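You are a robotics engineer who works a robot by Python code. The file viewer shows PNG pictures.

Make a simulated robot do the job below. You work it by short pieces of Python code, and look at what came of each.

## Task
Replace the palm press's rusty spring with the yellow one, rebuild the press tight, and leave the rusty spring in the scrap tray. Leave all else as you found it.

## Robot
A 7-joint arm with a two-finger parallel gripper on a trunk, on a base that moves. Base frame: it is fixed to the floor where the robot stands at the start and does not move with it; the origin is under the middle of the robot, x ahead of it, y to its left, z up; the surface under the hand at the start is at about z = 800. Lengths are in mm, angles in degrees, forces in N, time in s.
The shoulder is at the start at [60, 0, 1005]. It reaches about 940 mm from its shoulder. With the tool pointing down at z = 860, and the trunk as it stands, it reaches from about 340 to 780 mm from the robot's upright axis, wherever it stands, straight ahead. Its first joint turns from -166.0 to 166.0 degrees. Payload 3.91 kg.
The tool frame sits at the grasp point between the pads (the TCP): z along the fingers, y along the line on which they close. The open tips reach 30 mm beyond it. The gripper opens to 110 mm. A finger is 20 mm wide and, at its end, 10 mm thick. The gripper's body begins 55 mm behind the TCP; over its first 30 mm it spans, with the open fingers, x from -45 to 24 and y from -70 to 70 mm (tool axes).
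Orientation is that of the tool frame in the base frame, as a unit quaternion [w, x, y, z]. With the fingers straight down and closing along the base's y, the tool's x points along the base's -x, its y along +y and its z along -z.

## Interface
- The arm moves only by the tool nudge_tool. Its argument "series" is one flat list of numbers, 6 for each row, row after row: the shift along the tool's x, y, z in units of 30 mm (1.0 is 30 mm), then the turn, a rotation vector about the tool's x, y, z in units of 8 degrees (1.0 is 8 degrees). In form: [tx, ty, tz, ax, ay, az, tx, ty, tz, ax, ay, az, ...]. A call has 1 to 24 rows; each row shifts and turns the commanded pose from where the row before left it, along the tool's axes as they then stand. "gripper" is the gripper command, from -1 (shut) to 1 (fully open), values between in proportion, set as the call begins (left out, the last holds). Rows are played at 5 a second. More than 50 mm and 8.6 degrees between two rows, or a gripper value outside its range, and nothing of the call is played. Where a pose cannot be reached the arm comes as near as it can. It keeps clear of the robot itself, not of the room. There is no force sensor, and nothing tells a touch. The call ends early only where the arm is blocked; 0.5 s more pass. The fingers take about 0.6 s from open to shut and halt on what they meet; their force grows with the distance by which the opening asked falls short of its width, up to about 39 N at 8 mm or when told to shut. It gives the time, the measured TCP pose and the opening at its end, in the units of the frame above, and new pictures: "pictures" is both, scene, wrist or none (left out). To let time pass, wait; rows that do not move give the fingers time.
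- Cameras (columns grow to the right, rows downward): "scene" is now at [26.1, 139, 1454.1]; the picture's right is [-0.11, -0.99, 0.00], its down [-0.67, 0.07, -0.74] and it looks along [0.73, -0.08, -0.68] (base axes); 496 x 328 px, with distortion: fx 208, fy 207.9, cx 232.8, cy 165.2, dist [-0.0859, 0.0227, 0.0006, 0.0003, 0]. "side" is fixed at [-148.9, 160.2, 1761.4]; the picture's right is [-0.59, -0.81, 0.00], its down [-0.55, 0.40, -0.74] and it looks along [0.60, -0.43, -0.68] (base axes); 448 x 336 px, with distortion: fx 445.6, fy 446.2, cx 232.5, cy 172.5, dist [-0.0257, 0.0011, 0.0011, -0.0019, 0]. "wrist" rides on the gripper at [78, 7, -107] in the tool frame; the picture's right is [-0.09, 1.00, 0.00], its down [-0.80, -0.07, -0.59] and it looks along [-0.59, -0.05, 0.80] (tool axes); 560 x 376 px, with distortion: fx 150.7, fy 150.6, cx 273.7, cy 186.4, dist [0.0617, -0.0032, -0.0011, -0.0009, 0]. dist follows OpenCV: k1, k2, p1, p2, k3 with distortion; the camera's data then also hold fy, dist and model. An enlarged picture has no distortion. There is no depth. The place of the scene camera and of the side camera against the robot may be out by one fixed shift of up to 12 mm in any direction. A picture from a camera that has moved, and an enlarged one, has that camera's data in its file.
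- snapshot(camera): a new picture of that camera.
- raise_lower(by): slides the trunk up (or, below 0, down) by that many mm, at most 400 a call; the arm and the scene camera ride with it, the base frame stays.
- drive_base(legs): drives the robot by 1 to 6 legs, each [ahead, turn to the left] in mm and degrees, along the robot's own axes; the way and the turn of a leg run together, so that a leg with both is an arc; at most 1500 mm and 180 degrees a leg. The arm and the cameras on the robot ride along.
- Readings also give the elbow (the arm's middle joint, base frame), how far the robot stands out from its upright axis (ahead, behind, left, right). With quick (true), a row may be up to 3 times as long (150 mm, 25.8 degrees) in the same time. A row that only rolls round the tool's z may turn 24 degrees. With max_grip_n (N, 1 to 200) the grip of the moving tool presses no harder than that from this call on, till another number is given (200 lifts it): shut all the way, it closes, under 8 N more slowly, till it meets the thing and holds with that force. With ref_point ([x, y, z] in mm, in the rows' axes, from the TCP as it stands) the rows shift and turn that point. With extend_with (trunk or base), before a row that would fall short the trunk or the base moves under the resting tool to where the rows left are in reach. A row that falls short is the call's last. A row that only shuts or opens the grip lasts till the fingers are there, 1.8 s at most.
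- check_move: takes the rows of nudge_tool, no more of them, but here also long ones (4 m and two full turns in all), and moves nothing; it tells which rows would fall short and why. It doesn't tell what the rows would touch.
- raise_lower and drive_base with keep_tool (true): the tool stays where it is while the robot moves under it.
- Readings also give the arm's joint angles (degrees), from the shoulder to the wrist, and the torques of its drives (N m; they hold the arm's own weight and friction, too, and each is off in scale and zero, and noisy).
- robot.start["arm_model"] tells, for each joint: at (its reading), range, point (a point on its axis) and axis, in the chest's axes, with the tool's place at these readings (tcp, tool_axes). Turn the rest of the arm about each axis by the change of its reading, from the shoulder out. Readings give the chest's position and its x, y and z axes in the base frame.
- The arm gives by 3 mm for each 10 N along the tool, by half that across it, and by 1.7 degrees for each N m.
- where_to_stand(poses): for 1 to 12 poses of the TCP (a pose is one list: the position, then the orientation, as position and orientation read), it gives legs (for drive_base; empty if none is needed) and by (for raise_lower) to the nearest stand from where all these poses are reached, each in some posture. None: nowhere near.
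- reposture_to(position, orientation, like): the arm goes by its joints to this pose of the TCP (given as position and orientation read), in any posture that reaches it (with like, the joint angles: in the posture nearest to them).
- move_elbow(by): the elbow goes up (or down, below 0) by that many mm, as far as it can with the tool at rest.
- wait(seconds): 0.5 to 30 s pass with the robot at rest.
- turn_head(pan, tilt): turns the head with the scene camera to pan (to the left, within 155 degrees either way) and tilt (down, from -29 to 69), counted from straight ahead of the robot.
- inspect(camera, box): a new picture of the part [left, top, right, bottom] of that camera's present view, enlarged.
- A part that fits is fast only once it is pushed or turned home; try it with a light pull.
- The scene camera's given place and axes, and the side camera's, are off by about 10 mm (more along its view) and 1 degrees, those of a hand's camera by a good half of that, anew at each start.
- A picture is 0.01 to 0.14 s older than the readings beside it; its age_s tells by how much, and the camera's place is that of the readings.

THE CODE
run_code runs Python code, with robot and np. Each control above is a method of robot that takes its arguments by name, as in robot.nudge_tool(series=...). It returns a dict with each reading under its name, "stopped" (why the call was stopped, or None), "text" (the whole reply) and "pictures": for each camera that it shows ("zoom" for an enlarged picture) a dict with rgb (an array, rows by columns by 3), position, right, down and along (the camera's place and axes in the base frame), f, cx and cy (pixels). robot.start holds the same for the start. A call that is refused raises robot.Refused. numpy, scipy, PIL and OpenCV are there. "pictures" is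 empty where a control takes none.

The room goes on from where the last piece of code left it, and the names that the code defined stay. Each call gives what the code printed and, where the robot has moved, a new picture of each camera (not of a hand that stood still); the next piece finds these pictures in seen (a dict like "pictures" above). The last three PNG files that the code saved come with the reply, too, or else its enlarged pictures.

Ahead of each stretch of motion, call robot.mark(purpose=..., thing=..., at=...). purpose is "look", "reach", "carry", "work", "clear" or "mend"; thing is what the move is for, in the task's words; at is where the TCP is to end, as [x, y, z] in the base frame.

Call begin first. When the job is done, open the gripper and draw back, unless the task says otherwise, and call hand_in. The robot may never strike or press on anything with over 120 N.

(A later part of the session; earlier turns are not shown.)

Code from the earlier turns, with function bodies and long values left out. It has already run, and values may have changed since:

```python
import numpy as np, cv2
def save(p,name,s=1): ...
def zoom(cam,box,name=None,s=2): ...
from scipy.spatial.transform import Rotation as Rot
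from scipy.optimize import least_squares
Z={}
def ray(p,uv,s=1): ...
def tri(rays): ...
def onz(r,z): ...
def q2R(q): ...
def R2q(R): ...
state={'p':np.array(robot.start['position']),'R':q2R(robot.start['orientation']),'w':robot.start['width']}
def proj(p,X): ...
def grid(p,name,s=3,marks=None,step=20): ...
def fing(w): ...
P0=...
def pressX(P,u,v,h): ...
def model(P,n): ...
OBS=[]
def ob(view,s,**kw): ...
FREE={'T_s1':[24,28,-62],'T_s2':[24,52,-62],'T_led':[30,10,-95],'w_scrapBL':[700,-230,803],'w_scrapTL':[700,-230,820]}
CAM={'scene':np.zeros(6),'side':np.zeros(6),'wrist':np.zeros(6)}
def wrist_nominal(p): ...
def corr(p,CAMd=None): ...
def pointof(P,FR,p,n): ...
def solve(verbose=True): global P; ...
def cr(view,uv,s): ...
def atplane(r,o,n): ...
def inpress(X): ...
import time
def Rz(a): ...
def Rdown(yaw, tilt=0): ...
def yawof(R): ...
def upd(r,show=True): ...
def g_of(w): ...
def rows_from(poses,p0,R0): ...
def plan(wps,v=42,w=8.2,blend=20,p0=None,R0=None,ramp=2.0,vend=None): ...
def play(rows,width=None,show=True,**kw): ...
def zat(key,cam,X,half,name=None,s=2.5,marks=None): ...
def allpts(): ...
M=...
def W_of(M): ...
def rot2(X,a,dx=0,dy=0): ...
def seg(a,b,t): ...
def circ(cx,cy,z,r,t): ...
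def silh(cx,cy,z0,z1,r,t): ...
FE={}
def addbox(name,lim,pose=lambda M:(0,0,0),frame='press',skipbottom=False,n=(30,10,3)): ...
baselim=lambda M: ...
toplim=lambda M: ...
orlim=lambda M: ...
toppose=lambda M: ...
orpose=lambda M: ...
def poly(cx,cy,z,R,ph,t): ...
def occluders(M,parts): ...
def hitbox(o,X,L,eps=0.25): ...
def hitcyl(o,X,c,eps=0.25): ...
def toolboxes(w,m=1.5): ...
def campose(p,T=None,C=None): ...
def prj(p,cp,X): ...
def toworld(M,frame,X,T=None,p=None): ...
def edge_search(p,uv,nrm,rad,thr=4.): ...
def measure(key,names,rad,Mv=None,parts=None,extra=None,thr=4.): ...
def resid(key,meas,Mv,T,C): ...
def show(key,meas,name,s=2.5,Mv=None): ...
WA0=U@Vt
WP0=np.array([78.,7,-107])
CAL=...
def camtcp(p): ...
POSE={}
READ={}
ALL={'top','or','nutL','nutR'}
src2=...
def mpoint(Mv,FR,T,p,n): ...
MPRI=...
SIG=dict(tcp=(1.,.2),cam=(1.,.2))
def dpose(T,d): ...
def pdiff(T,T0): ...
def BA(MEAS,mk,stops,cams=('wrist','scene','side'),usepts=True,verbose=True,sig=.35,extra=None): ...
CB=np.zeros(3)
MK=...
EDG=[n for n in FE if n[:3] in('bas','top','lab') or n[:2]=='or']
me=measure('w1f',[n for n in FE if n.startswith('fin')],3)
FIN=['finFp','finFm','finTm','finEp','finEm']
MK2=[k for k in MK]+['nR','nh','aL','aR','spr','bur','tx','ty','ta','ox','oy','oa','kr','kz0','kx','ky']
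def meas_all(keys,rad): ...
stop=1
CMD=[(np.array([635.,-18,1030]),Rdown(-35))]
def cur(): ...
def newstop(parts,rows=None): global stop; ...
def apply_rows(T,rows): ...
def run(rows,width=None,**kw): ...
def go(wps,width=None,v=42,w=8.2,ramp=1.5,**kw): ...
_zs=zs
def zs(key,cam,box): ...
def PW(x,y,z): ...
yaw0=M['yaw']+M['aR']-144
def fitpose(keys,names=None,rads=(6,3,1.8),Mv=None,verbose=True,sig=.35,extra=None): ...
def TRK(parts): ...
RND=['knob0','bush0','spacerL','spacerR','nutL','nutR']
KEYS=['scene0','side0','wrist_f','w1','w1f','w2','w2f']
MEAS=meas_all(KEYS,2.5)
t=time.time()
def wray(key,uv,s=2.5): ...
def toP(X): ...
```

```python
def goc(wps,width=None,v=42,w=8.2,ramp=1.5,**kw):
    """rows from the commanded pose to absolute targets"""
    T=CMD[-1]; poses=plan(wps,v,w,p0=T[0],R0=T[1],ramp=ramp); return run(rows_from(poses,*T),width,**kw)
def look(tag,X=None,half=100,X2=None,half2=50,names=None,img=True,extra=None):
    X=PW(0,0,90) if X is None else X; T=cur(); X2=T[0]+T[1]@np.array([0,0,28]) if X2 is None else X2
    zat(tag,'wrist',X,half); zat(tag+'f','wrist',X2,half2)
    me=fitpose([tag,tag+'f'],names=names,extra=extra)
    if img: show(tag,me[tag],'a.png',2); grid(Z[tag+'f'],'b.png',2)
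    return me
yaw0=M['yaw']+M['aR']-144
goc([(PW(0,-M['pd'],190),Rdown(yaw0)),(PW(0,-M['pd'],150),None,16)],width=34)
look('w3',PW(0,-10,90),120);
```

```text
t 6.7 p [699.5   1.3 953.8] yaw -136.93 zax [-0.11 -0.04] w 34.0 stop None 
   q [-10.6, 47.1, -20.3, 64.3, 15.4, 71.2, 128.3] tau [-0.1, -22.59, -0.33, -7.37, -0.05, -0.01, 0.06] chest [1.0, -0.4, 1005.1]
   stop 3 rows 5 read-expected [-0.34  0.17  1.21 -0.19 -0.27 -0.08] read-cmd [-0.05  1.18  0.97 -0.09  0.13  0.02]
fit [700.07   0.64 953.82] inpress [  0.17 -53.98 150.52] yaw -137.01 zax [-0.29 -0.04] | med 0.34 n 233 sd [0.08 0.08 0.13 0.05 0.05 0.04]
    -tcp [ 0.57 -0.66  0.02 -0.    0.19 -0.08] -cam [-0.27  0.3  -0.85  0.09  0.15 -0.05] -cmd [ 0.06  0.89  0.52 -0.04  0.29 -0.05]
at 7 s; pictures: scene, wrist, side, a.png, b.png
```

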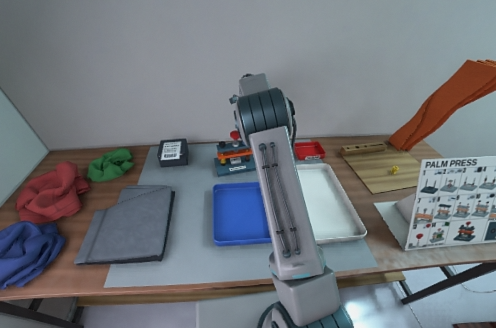

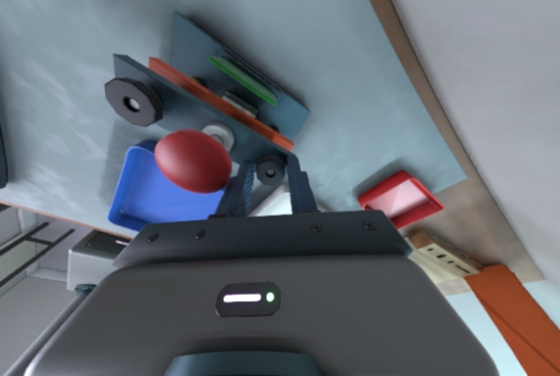

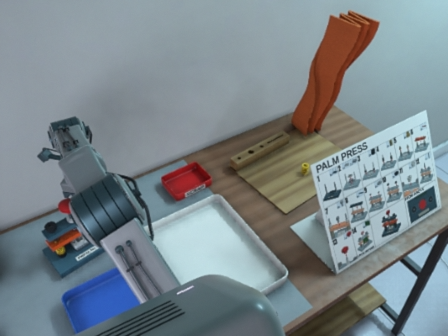

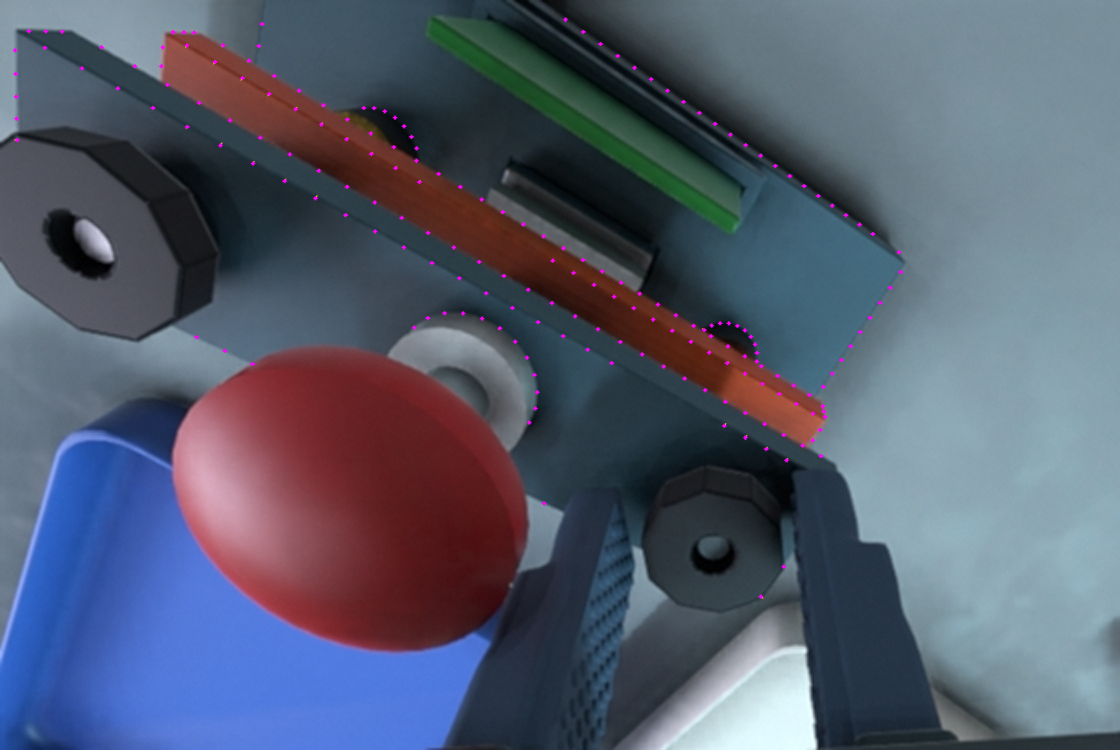

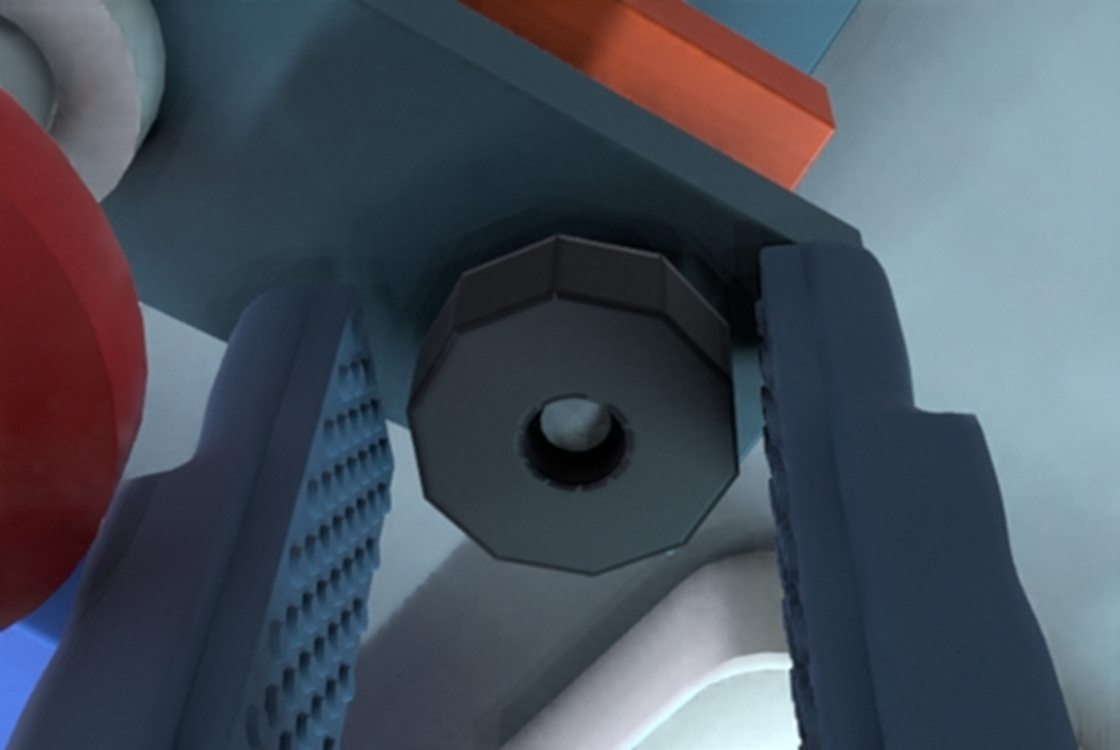

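```python
def wrow(d,R=None,rot=0):
    R=CMD[-1][1] if R is None else R
    return np.r_[R.T@np.array(d,float)/30,0,0,-rot/8]
robot.mark(purpose='work',thing='right nut: unscrew',at=[700,0,955])
rows=[wrow([0,-.7,0]),np.zeros(6),np.zeros(6)]+[wrow([0,0,0],rot=a) for a in(3,6,9,9,9)]
run(rows,width=0)
look('w4',PW(0,-10,90),120);
```

```text
t 8.9 p [699.6   0.9 953.9] yaw -100.71 zax [ 0.15 -0.18] w 27.2 stop None 
   q [-6.9, 46.2, -12.9, 64.5, 9.6, 70.2, 95.3] tau [0.45, -20.94, 0.28, -6.99, -0.19, -0.12, 0.14] chest [0.9, -0.3, 1005.2]
   stop 4 rows 8 read-expected [-0.3   0.94 -0.27 -0.17 -0.36  0.26] read-cmd [-0.24  1.83  0.26 -0.21 -0.06  0.22]
fit [699.67   1.08 954.99] inpress [ -0.18 -53.49 151.7 ] yaw -100.88 zax [ 0.43 -0.14] | med 0.29 n 146 sd [0.11 0.35 0.56 0.12 0.07 0.05]
    -tcp [ 0.07  0.18  1.09  0.03 -0.29 -0.17] -cam [-0.34  0.47  1.85  0.11 -0.45 -0.1 ] -cmd [-0.35  2.03  1.7  -0.14 -0.43  0.08]
at 9 s; pictures: scene, wrist, side, a.png, b.png
```

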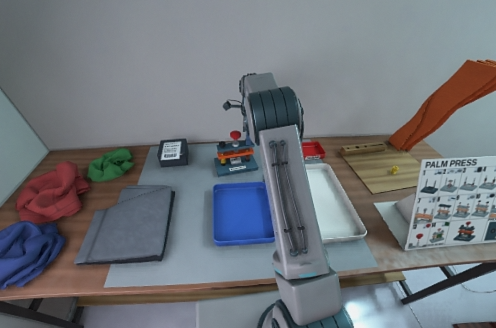

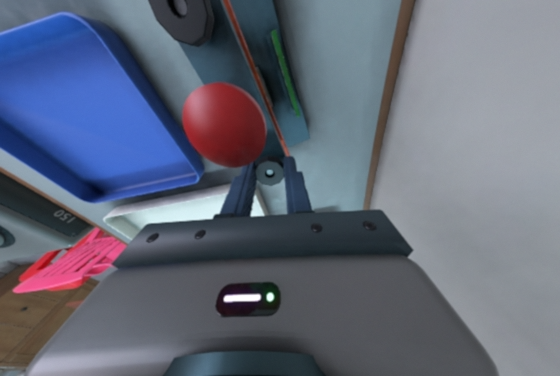

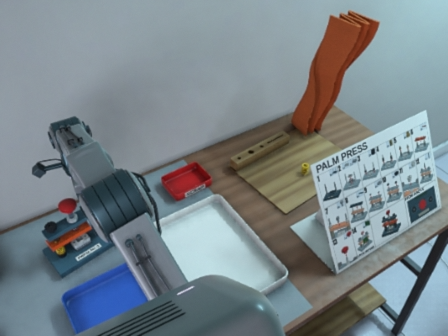

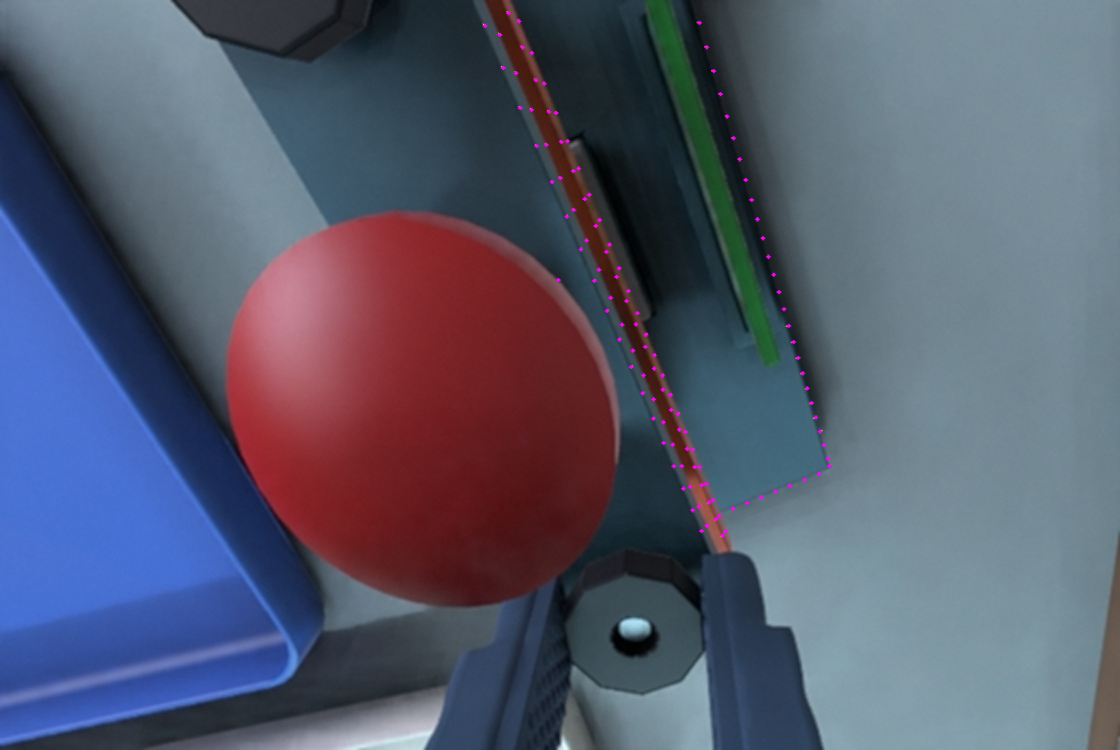

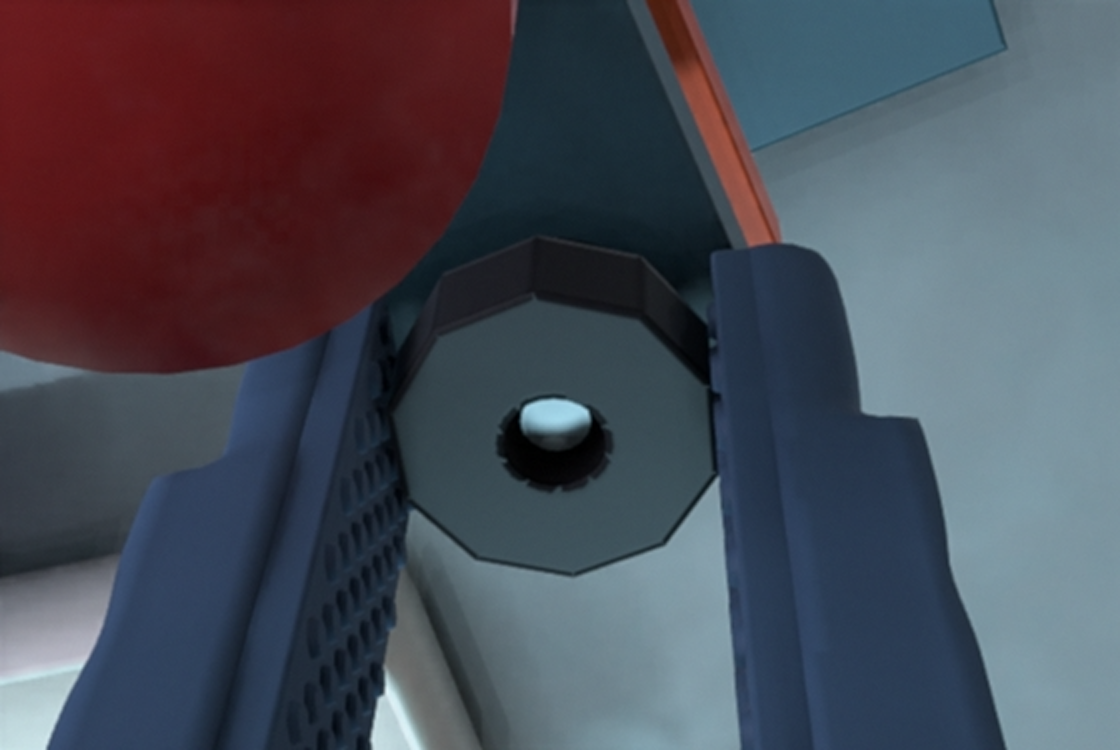

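```python
def fitpar(keys,names,pk,rads=(5,2.5,1.5),Mv=None,extra=None,parts=None,verbose=True,pri=None,thr=4.):
    Mv=dict(Mv or M)
    for rad in rads:
        me={k:measure(k,names,rad*Z[k]['f']/450,Mv,parts=parts,extra=extra,thr=thr) for k in keys}; x0=np.array([Mv[k] for k in pk],float)
        def res(x):
            Mx=dict(Mv,**dict(zip(pk,x))); a=np.concatenate([resid(k,m,Mx,POSE[Z[k]['stop']],CAL) for k,m in me.items()])/.4
            c=max(1.5,rad); return np.r_[np.sign(a)*np.sqrt(c*c*np.log1p(a*a/c/c)),(x-x0)/10,[(Mx[k]-m)/s for k,(m,s) in (pri or {}).items()]]
        s=least_squares(res,x0,method='lm'); Mv.update(zip(pk,s.x))
    a=np.concatenate([resid(k,m,Mv,POSE[Z[k]['stop']],CAL) for k,m in me.items()]); sd=np.sqrt(np.diag(np.linalg.pinv(s.jac.T@s.jac)))
    if verbose: print('   ',' '.join(f'{k}={Mv[k]:.2f}({e:.2f})' for k,e in zip(pk,sd)),'| med %.2f n %d'%(np.median(np.abs(a)),len(a)))
    return Mv,me
M.update(hx=0.,hy=0.,hz=17.6,ha=0.,hh=12.,hr=4.6,gx=0.,gy=0.,gz=22.,gr=3.3)
FE['hnut']=('loop','tool',lambda M,t:poly(M['hx'],M['hy'],M['hz'],M['nR'],M['ha'],t),80)
FE['hnutb']=('loop','tool',lambda M,t:poly(M['hx'],M['hy'],M['hz']+M['hh'],M['nR'],M['ha'],t),80)
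FE['htip']=('loop','tool',lambda M,t:circ(M['gx'],M['gy'],M['gz'],M['gr'],t),40)
def nutmask(n,X,uv,cp):
    T=cur_T[0]; Xt=(X-T[0])@T[1]
    if n=='hnutb': return Xt[:,0]>6
    if n=='hnut': return Xt[:,0]<-2
    if n=='htip': return Xt[:,0]<cur_T[1]+.8
    return np.ones(len(X),bool)
for k in('w3f','w4f'):
    cur_T=[POSE[Z[k]['stop']],0]
    Mv,me=fitpar([k],['hnut','hnutb'],['hx','hy','hz','ha','hh'],extra=nutmask,parts=set(),Mv=dict(M,thz=100))
    Mv2,me2=fitpar([k],['htip'],['gy','gz','gr'],extra=nutmask,parts=set(),Mv=dict(Mv,gx=Mv['hx'],gy=Mv['hy']))
    print('depth',Mv2['gz']-Mv['hz'])
    show(k,me[k]+me2[k],'a.png' if k=='w3f' else 'b.png',2,Mv2)
```

```text
hx=-0.88(0.16) hy=0.65(0.03) hz=17.93(0.20) ha=-0.18(0.22) hh=10.11(0.14) | med 0.06 n 64
    gy=0.62(0.02) gz=21.16(0.05) gr=2.99(0.02) | med 0.12 n 27
depth 3.232751945204086
    hx=-0.83(0.25) hy=-0.16(0.05) hz=17.91(0.32) ha=-0.15(0.27) hh=10.04(0.21) | med 0.06 n 56
    gy=-0.17(0.02) gz=21.31(0.05) gr=3.01(0.02) | med 0.07 n 28
depth 3.399238299436167
at 9 s; pictures: a.png, b.png
```

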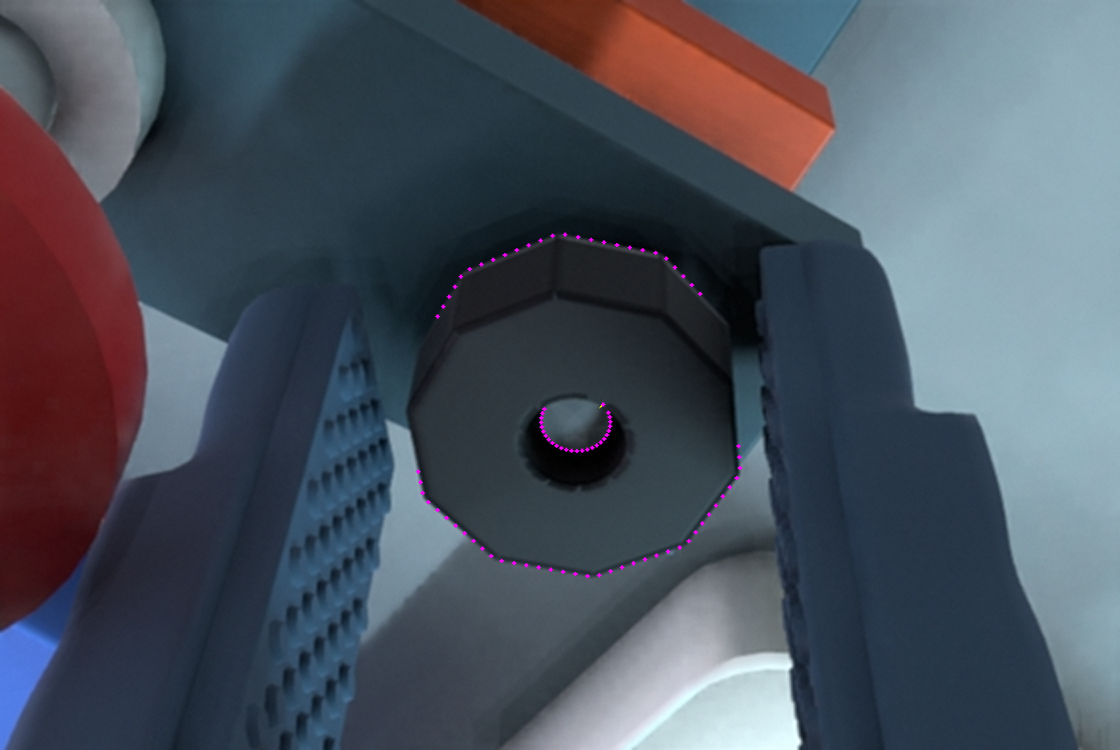

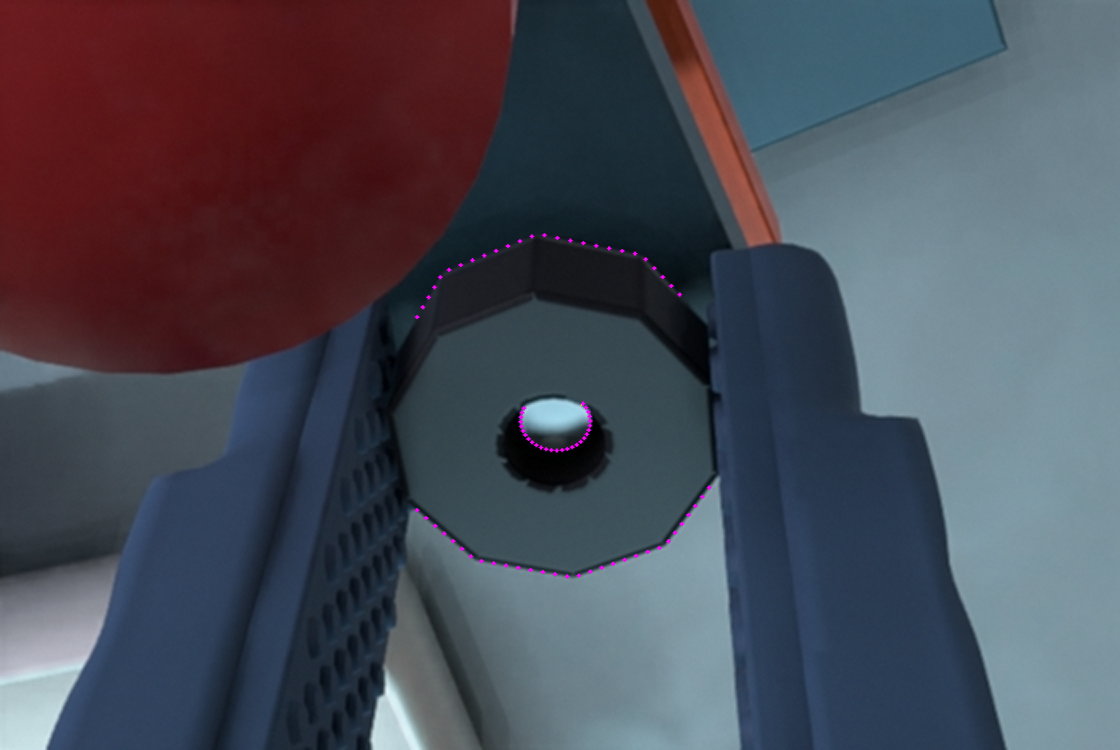

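```python
def rolls(a,vmax=23.5):
    s=np.sign(a); a=abs(a)
    n=max(2,int(np.ceil(a/vmax+1.0))); prof=np.ones(n); prof[0]=.5; prof[-1]=.5
    prof*=a/prof.sum()
    return [np.array([0,0,0,0,0,-s*x/8]) for x in prof]
def handnut(k,ha=0,hz=17.9,gz=None,name=None):
    global cur_T
    cur_T=[POSE[Z[k]['stop']],0]
    Mv,me=fitpar([k],['hnut','hnutb'],['hx','hy','hz','ha'],extra=nutmask,parts=set(),Mv=dict(M,thz=100,hh=10.07,ha=ha,hz=hz),pri={})
    if gz is not None:
        Mv,me2=fitpar([k],['htip'],['gy','gz'],extra=nutmask,parts=set(),Mv=dict(Mv,gx=Mv['hx'],gy=Mv['hy'],gr=3.0,gz=Mv['hz']+gz),rads=(3,1.5)); print('depth',Mv['gz']-Mv['hz']); me[k]+=me2[k]
    if name: show(k,me[k],name,2,Mv)
    return Mv
run([wrow([0,.5,.8],rot=8)]+rolls(244))
look('w5',PW(0,-10,90),120);
zat('s5','scene',PW(0,-30,125),42,'c.png',2.5);
```

```text
t 11.9 p [700.3  -0.  953.7] yaw 151.40 zax [0.03 0.11] w 27.2 stop None 
   q [19.5, 51.0, 39.5, 64.2, -30.9, 74.5, -134.4] tau [-1.98, -20.62, 6.63, -6.41, 0.31, 0.03, 0.05] chest [0.9, -0.6, 1004.7]
   stop 5 rows 13 read-expected [ 0.62 -1.48 -1.51  0.19  0.38  0.2 ] read-cmd [ 0.27  0.55  0.19  0.04 -0.05  0.28]
fit [700.07  -0.43 954.53] inpress [  0.03 -55.04 151.24] yaw 151.38 zax [ 0.18 -0.07] | med 0.45 n 358 sd [0.08 0.07 0.23 0.04 0.04 0.03]
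    -tcp [-0.23 -0.43  0.83 -0.18 -0.15 -0.02] -cam [ 0.05 -0.64 -0.28 -0.05 -0.11  0.14] -cmd [ 0.06  0.02  0.44 -0.07 -0.18  0.34]
at 12 s; pictures: scene, wrist, side, a.png, b.png, c.png
```

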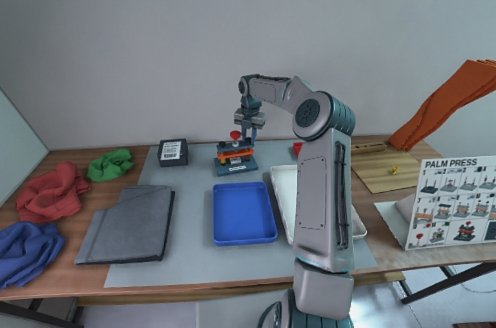

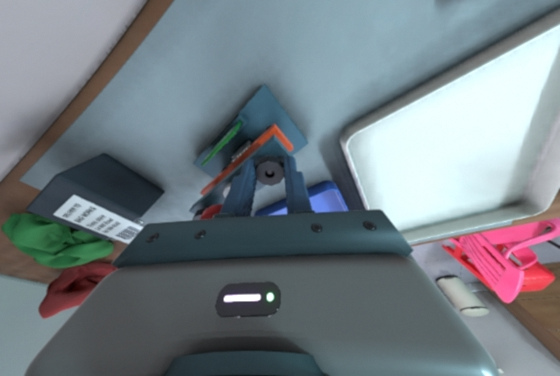

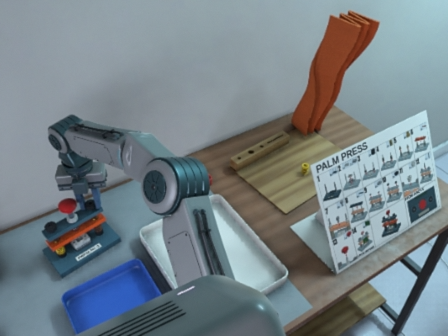

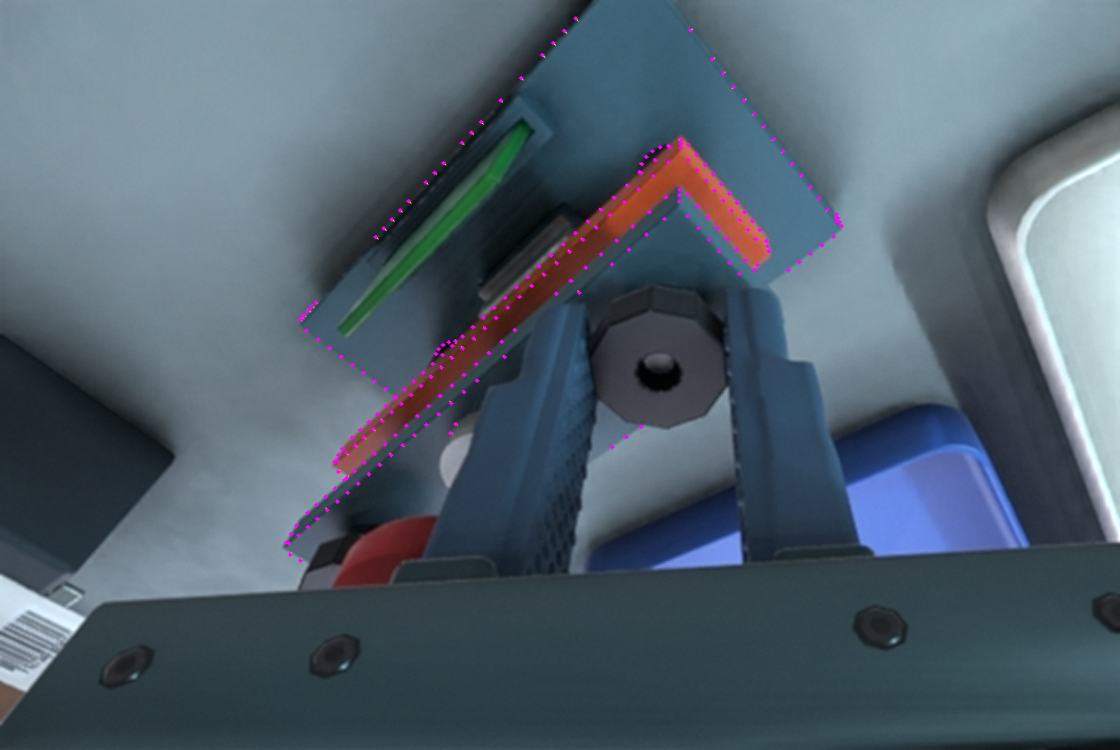

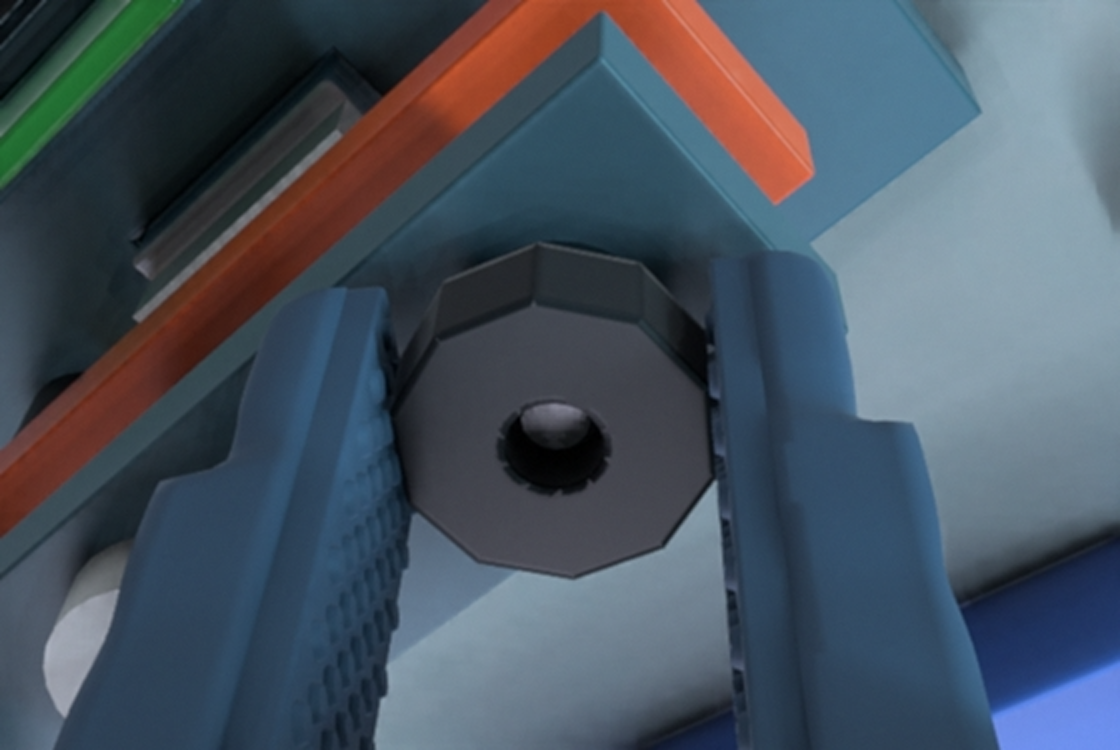

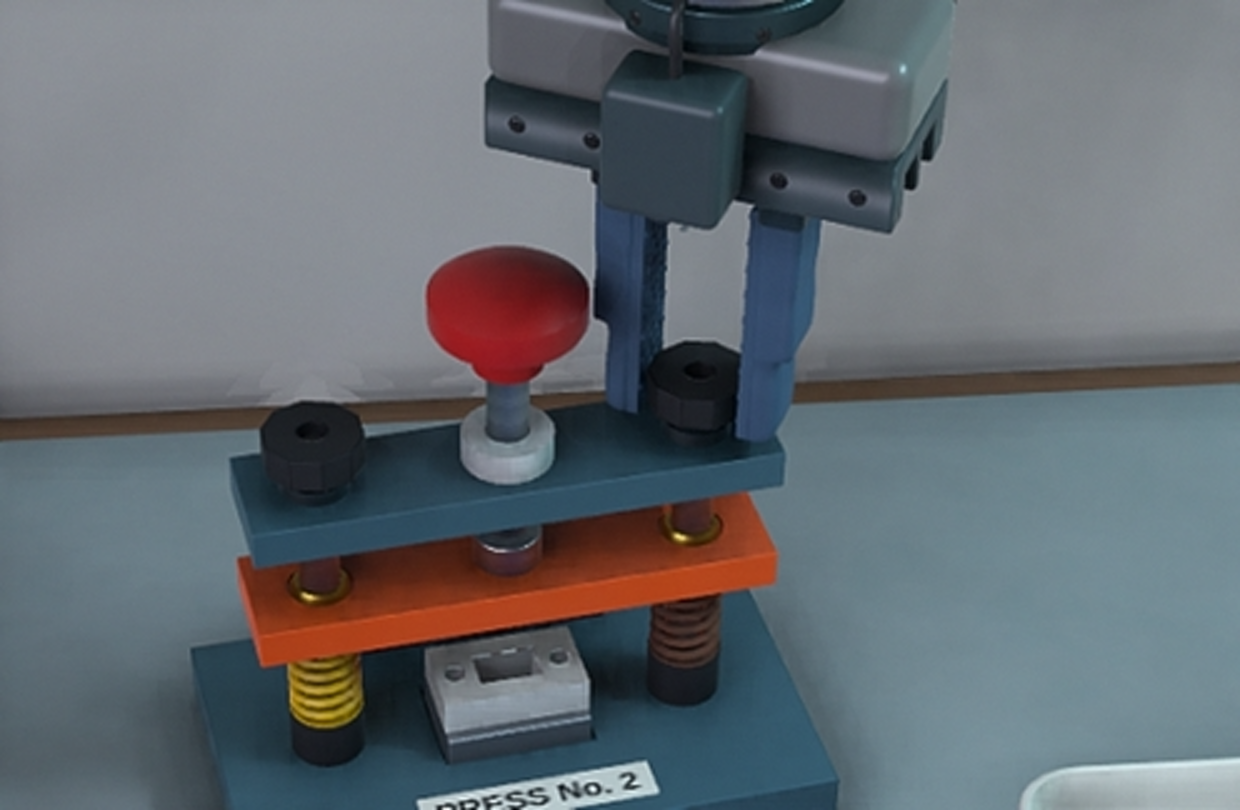

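```python
handnut('w5f',gz=4.3,name='a.png')
for k in('w3','w3f','w4','w4f','w5','w5f'): Z[k]['skip']={'nutR'} if k[:2]!='w3' else set()
def meas_all(keys,rad): return {k:measure(k,[n for n in EDG+RND+(FIN if Z[k]['cam']=='wrist' else []) if n not in Z[k].get('skip',())],rad) for k in keys}
KEYS=['scene0','side0','wrist_f','w1','w1f','w2','w3','w3f','w5','w5f']
MEAS=meas_all(KEYS,2.5); t=time.time(); BA(MEAS,[k for k in MK2 if k!='nh'],[0,1,2,3,5]); print(time.time()-t)
zat('w5g','wrist',PW(30,0,30),60); show('w5g',meas_all(['w5g'],2.5)['w5g'],'b.png',2.5)
zat('d5','side',PW(0,-45,125),38,'c.png',2.5);
```

```text
hx=-0.77(0.06) hy=-0.20(0.02) hz=17.84(0.09) ha=-0.29(0.26) | med 0.06 n 56
    gy=-0.17(0.02) gz=22.19(0.04) | med 0.16 n 26
depth 4.357951233175562
px=693.14(0.35) py=54.30(0.35) z0=803.26(0.65) yaw=7.15(0.07) bl=87.66(0.14) bf=51.82(0.09) bb=52.50(0.10) bt=16.86(0.29) lu=34.97(0.07) lv0=-44.61(0.09) lv1=-30.31(0.07) tl=75.37(0.12) tw=17.52(0.03) tzb=102.40(0.34) tzt=114.82(0.35) ol=75.49(0.12) ow=17.51(0.04) ozb=66.34(0.31) ozt=78.60(0.32) pd=54.82(0.09) nzt=132.77(0.36) du=15.85(0.18) dz=36.20(0.39) fx=9.66(0.06) fy=0.76(0.02) nR=14.49(0.03) aL=-0.14(0.33) aR=-0.07(0.26) spr=10.59(0.04) bur=12.98(0.03) tx=0.03(0.02) ty=0.03(0.02) ta=-0.03(0.02) ox=0.09(0.02) oy=0.05(0.02) oa=-0.04(0.02) kr=21.81(0.04) kz0=160.83(0.40) kx=-0.00(0.03) ky=0.04(0.03)
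wrist [  77.26   12.9  -103.34   -1.43   -0.93    0.17] [0.14 0.08 0.16 0.06 0.03 0.03]
scene [ 3.12 11.19 11.35 -0.8  -0.14  0.44] [0.91 0.72 1.18 0.04 0.06 0.05]
side [-3.22  0.3  -0.43 -0.04 -0.22 -0.08] [1.18 0.93 1.65 0.04 0.06 0.05]
med|r| px {'scene0': (0.14, 467), 'side0': (0.14, 455), 'wrist_f': (0.23, 94), 'w1': (0.21, 382), 'w1f': (0.23, 86), 'w2': (0.29, 362), 'w3': (0.33, 323), 'w3f': (0.3, 100), 'w5': (0.45, 283), 'w5f': (0.37, 143)} pts 0.27
 stop 0 [ 430.65  -95.31 1040.14] fit-tcp [ 0.65  0.59 -0.66  0.07 -0.14  0.09] fit-cam [-0.05 -0.91  0.14  0.07 -0.14 -0.03]
 stop 1 [ 632.62  -20.12 1029.25] fit-tcp [-0.68  0.98  0.55 -0.03 -0.11 -0.08] fit-cam [-1.3   0.29 -0.87  0.16 -0.17  0.08]
 stop 2 [ 702.79    2.59 1010.11] fit-tcp [ 0.59  0.59 -0.39 -0.06  0.14 -0.05] fit-cam [ 0.76 -0.38  0.85 -0.03  0.07 -0.05]
 stop 3 [699.96   0.87 953.56] fit-tcp [ 0.46 -0.43 -0.24 -0.05  0.16 -0.07] fit-cam [-0.39  0.54 -1.11  0.04  0.12 -0.05]
 stop 5 [700.16  -0.33 954.83] fit-tcp [-0.14 -0.33  1.13 -0.19 -0.15 -0.01] fit-cam [ 0.14 -0.55  0.03 -0.06 -0.11  0.15]
96.77748656272888
at 12 s; pictures: a.png, b.png, c.png
```

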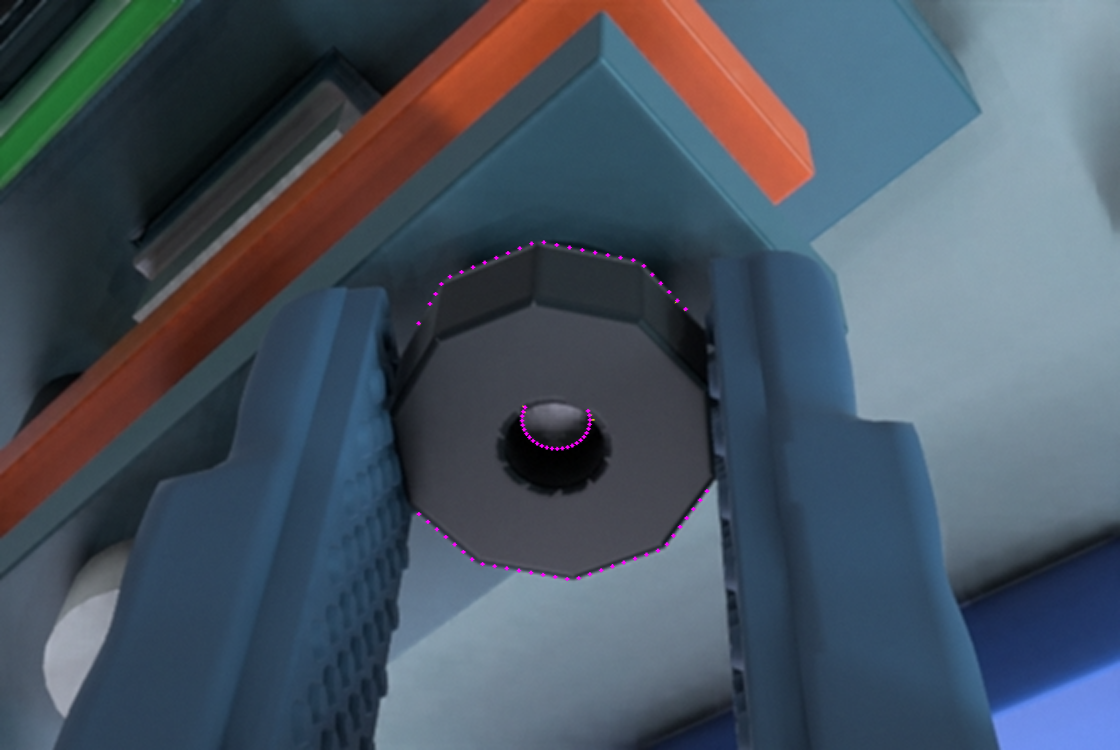

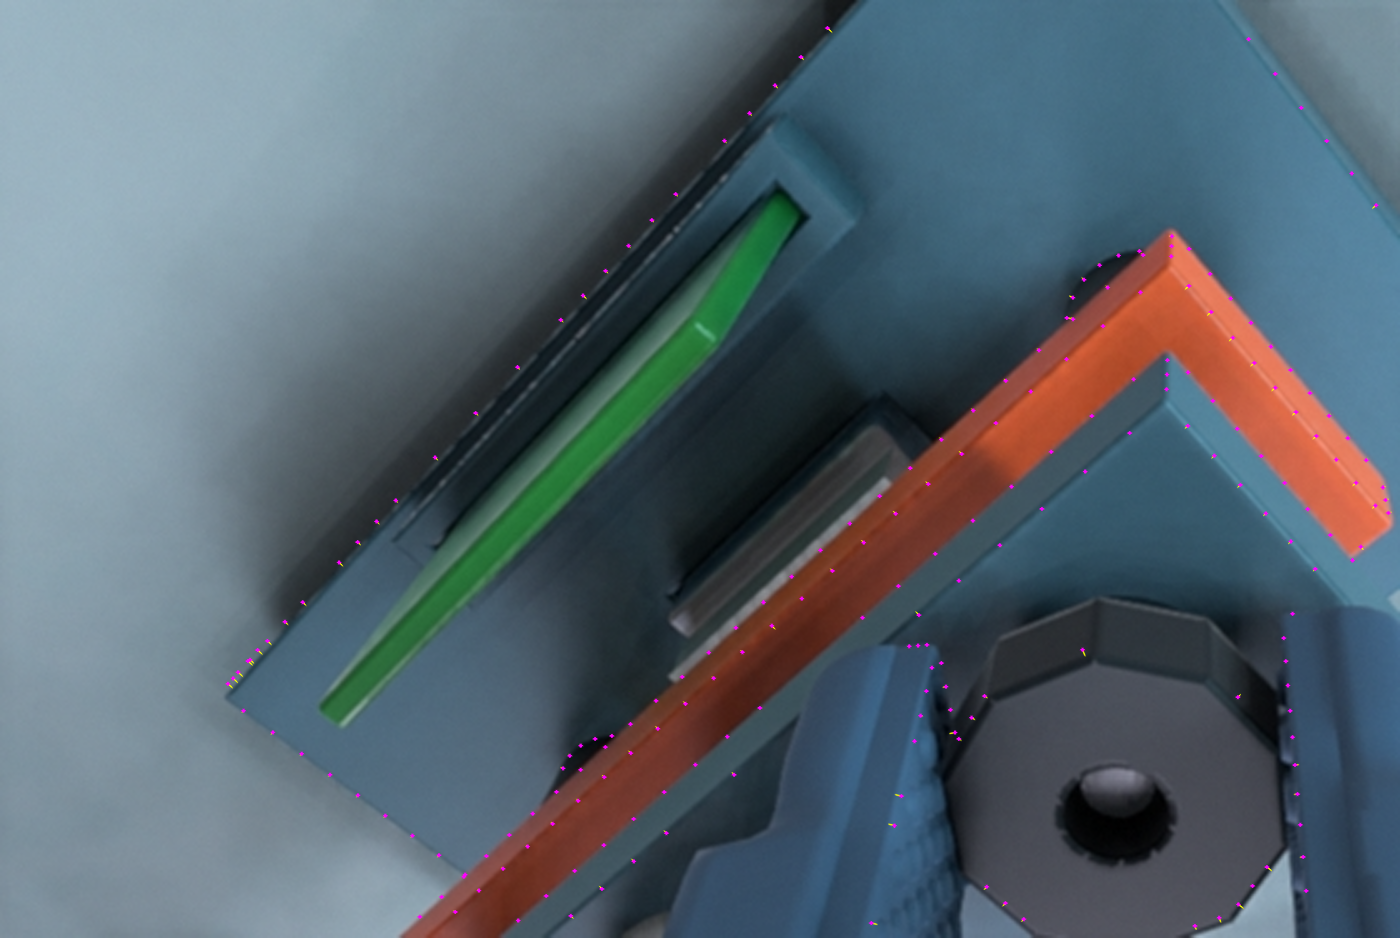

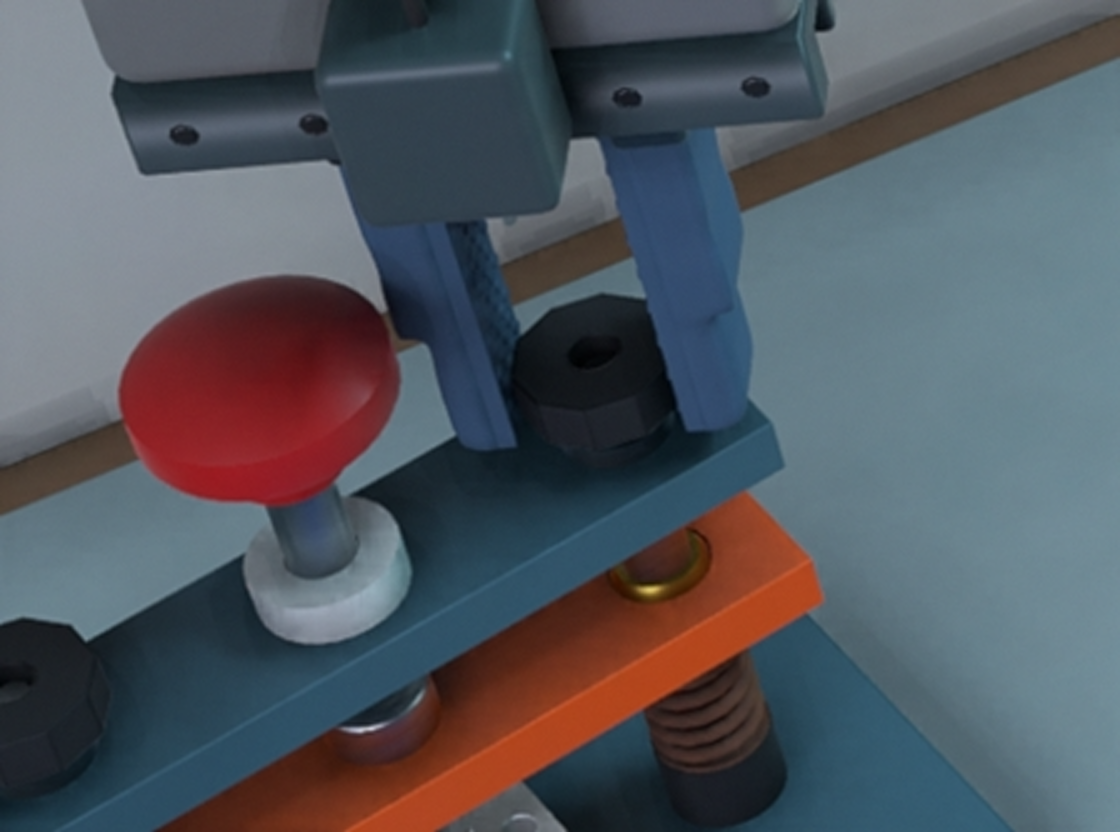

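```python
def presscheck(tag,parts=None):
    zat(tag,'side',PW(0,0,60),45)
    Mv,me=fitpar([tag],TRK(Z[tag]['parts']),['px','py','yaw'],rads=(1.2,.6),verbose=False)
    print('press by side cam: d',np.round([Mv[k]-M[k] for k in('px','py','yaw')],2)); return Mv,me
presscheck('d5b')
def rows_to(T0,targets):
    return rows_from(targets,*T0)
def windback(side,z_end,ang,off=(0,0),lift=14,width=34):
    """open, rise a little, roll by ang (deg, world ccw +), come down at height z_end (press frame)"""
    T=CMD[-1]; y0=yawof(T[1]); s=np.sign(ang); y=side*M['pd']; z0=toP(T[0])[2]; top=max(z0,z_end)+lift; o=np.array([off[0],off[1],0])
    tg=[(T[0],T[1]),(PW(0,y+side*2,(z0+top)/2),Rdown(y0+s*5)),(PW(0,y+side*4,top),Rdown(y0+s*13.3))]
    rows=list(rows_from(tg,*T)); mid=abs(ang)-26.6; n=int(np.ceil(mid/23.9))
    rows+=[np.array([0,0,0,0,0,-s*mid/n/8])]*n
    T2=apply_rows(T,rows)
    rows+=list(rows_from([(PW(0,y+side*1,(z_end+top)/2)+o,Rdown(y0+ang-s*5)),(PW(0,y,z_end)+o,Rdown(y0+ang))],*T2))
    return run(rows,width=width,show=False)
def stroke(ang,dz0,dz1,**kw):
    s=np.sign(ang); mid=abs(ang)-16; n=int(np.ceil(mid/23.9))
    rows=[np.zeros(6),wrow([0,0,dz0],rot=s*8)]+[np.array([0,0,0,0,0,-s*mid/n/8])]*n+[wrow([0,0,dz1],rot=s*8)]
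    return run(rows,width=0,**kw)
nz=150.5+1.13
windback(-1,nz,-288,off=(0,-.3))
look('w6',PW(0,-10,90),120); Mv=handnut('w6f',gz=4.4)
```

```text
press by side cam: d [-0.17 -0.04 -0.05]
   stop 6 rows 16 read-expected [-1.72  2.96 -1.41  0.08  0.2  -0.33] read-cmd [-1.58  3.08 -0.67 -0.    0.02  0.03]
fit [699.09   1.89 955.23] inpress [ -0.61 -52.75 151.97] yaw -136.91 zax [-0.11  0.08] | med 0.34 n 235 sd [0.08 0.09 0.13 0.05 0.05 0.03]
    -tcp [ 0.79 -1.21  1.73  0.08  0.11  0.02] -cam [ 0.73 -0.15  0.18  0.08  0.07  0.02] -cmd [-0.87  2.28  0.34  0.08  0.11  0.05]
    hx=-0.96(0.05) hy=2.12(0.02) hz=18.39(0.08) ha=-0.60(0.23) | med 0.07 n 64
    gy=2.11(0.02) gz=22.66(0.04) | med 0.12 n 28
depth 4.266298897363836
at 16 s; pictures: scene, wrist, side, a.png, b.png
```

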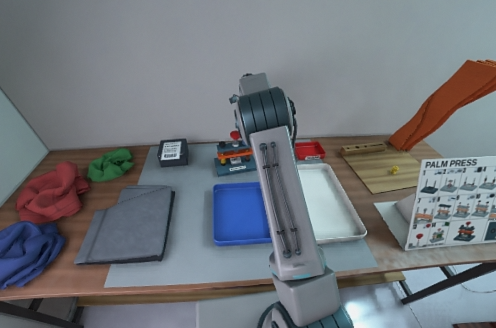

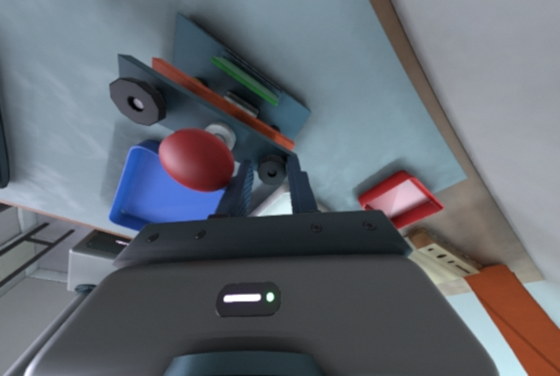

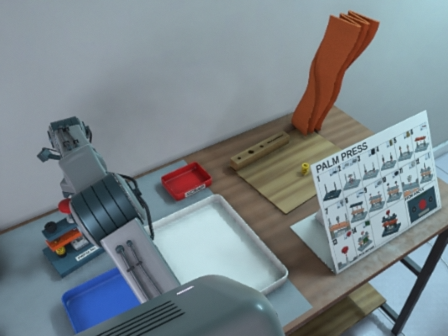

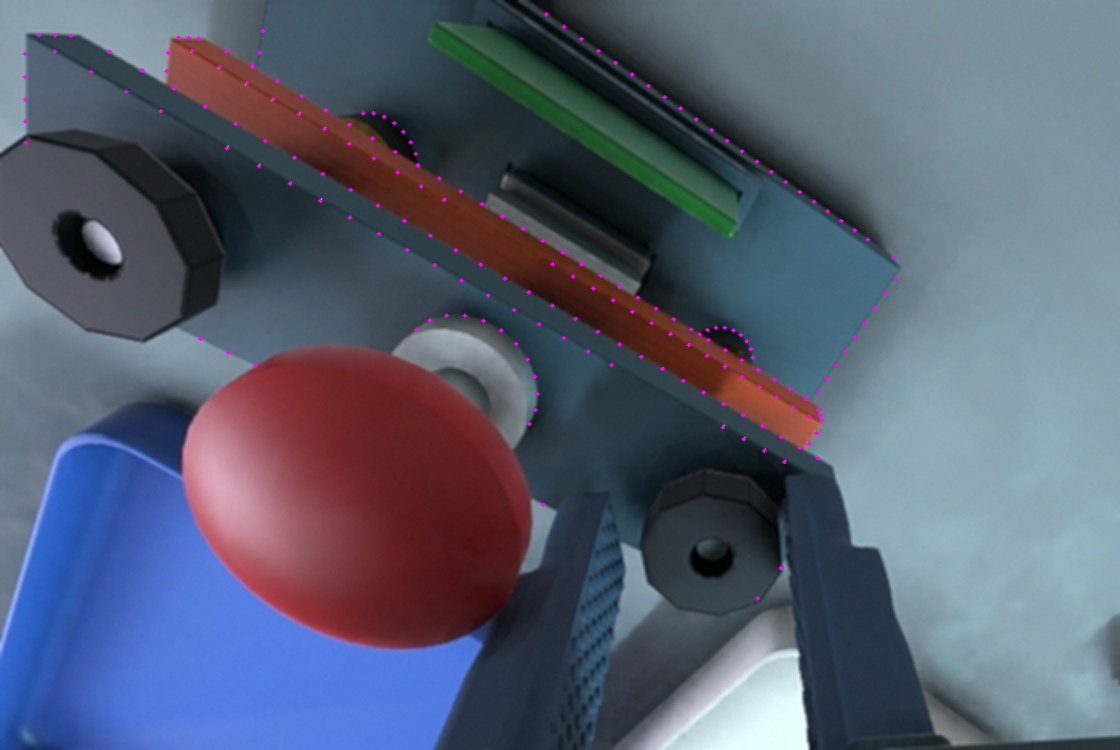

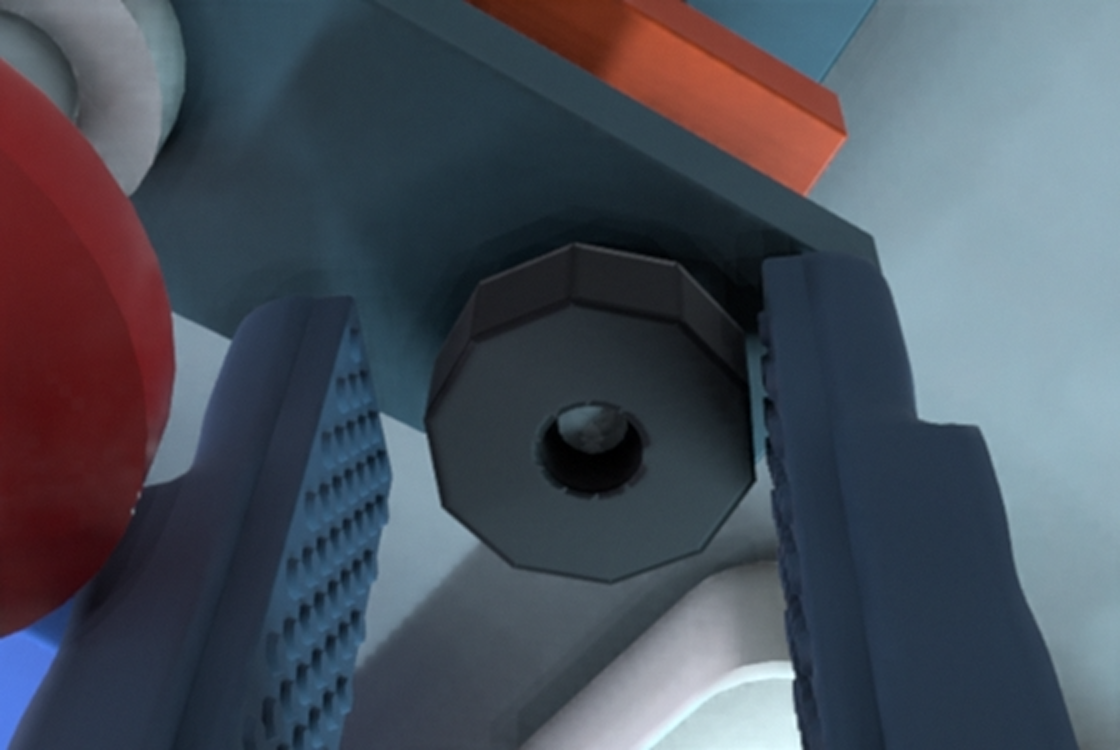

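```python
stroke(288,.8,1.5)
look('w7',PW(0,-10,90),120,img=False); Mv=handnut('w7f',gz=5.3,name='a.png'); presscheck('d7');
```

```text
t 19.4 p [699.3   0.1 955.8] yaw 151.29 zax [ 0.17 -0.28] w 25.8 stop None 
   q [20.4, 51.2, 41.4, 64.5, -32.6, 74.9, -133.4] tau [-1.86, -23.37, 7.26, -8.82, -0.08, -0.86, 0.06] chest [0.2, 0.2, 1004.1]
   stop 7 rows 15 read-expected [-0.12 -1.24 -1.68 -0.39 -0.3   0.18] read-cmd [-0.98  1.05 -1.34 -0.31 -0.19  0.22]
fit [699.8   -0.05 956.08] inpress [ -0.15 -54.76 152.82] yaw 151.32 zax [ 0.34 -0.34] | med 0.40 n 373 sd [0.07 0.07 0.21 0.04 0.04 0.03]
    -tcp [ 0.5  -0.15  0.28 -0.06 -0.18  0.03] -cam [ 1.39 -1.29  0.09 -0.   -0.12  0.08] -cmd [-0.16  0.34 -1.11 -0.34 -0.34  0.28]
    hx=-0.37(0.06) hy=-0.14(0.02) hz=17.93(0.09) ha=2.16(0.27) | med 0.10 n 54
    gy=-0.08(0.03) gz=23.30(0.06) | med 0.11 n 25
depth 5.373424079372096
press by side cam: d [-0.37 -0.1  -0.19]
at 19 s; pictures: scene, wrist, side, a.png
```

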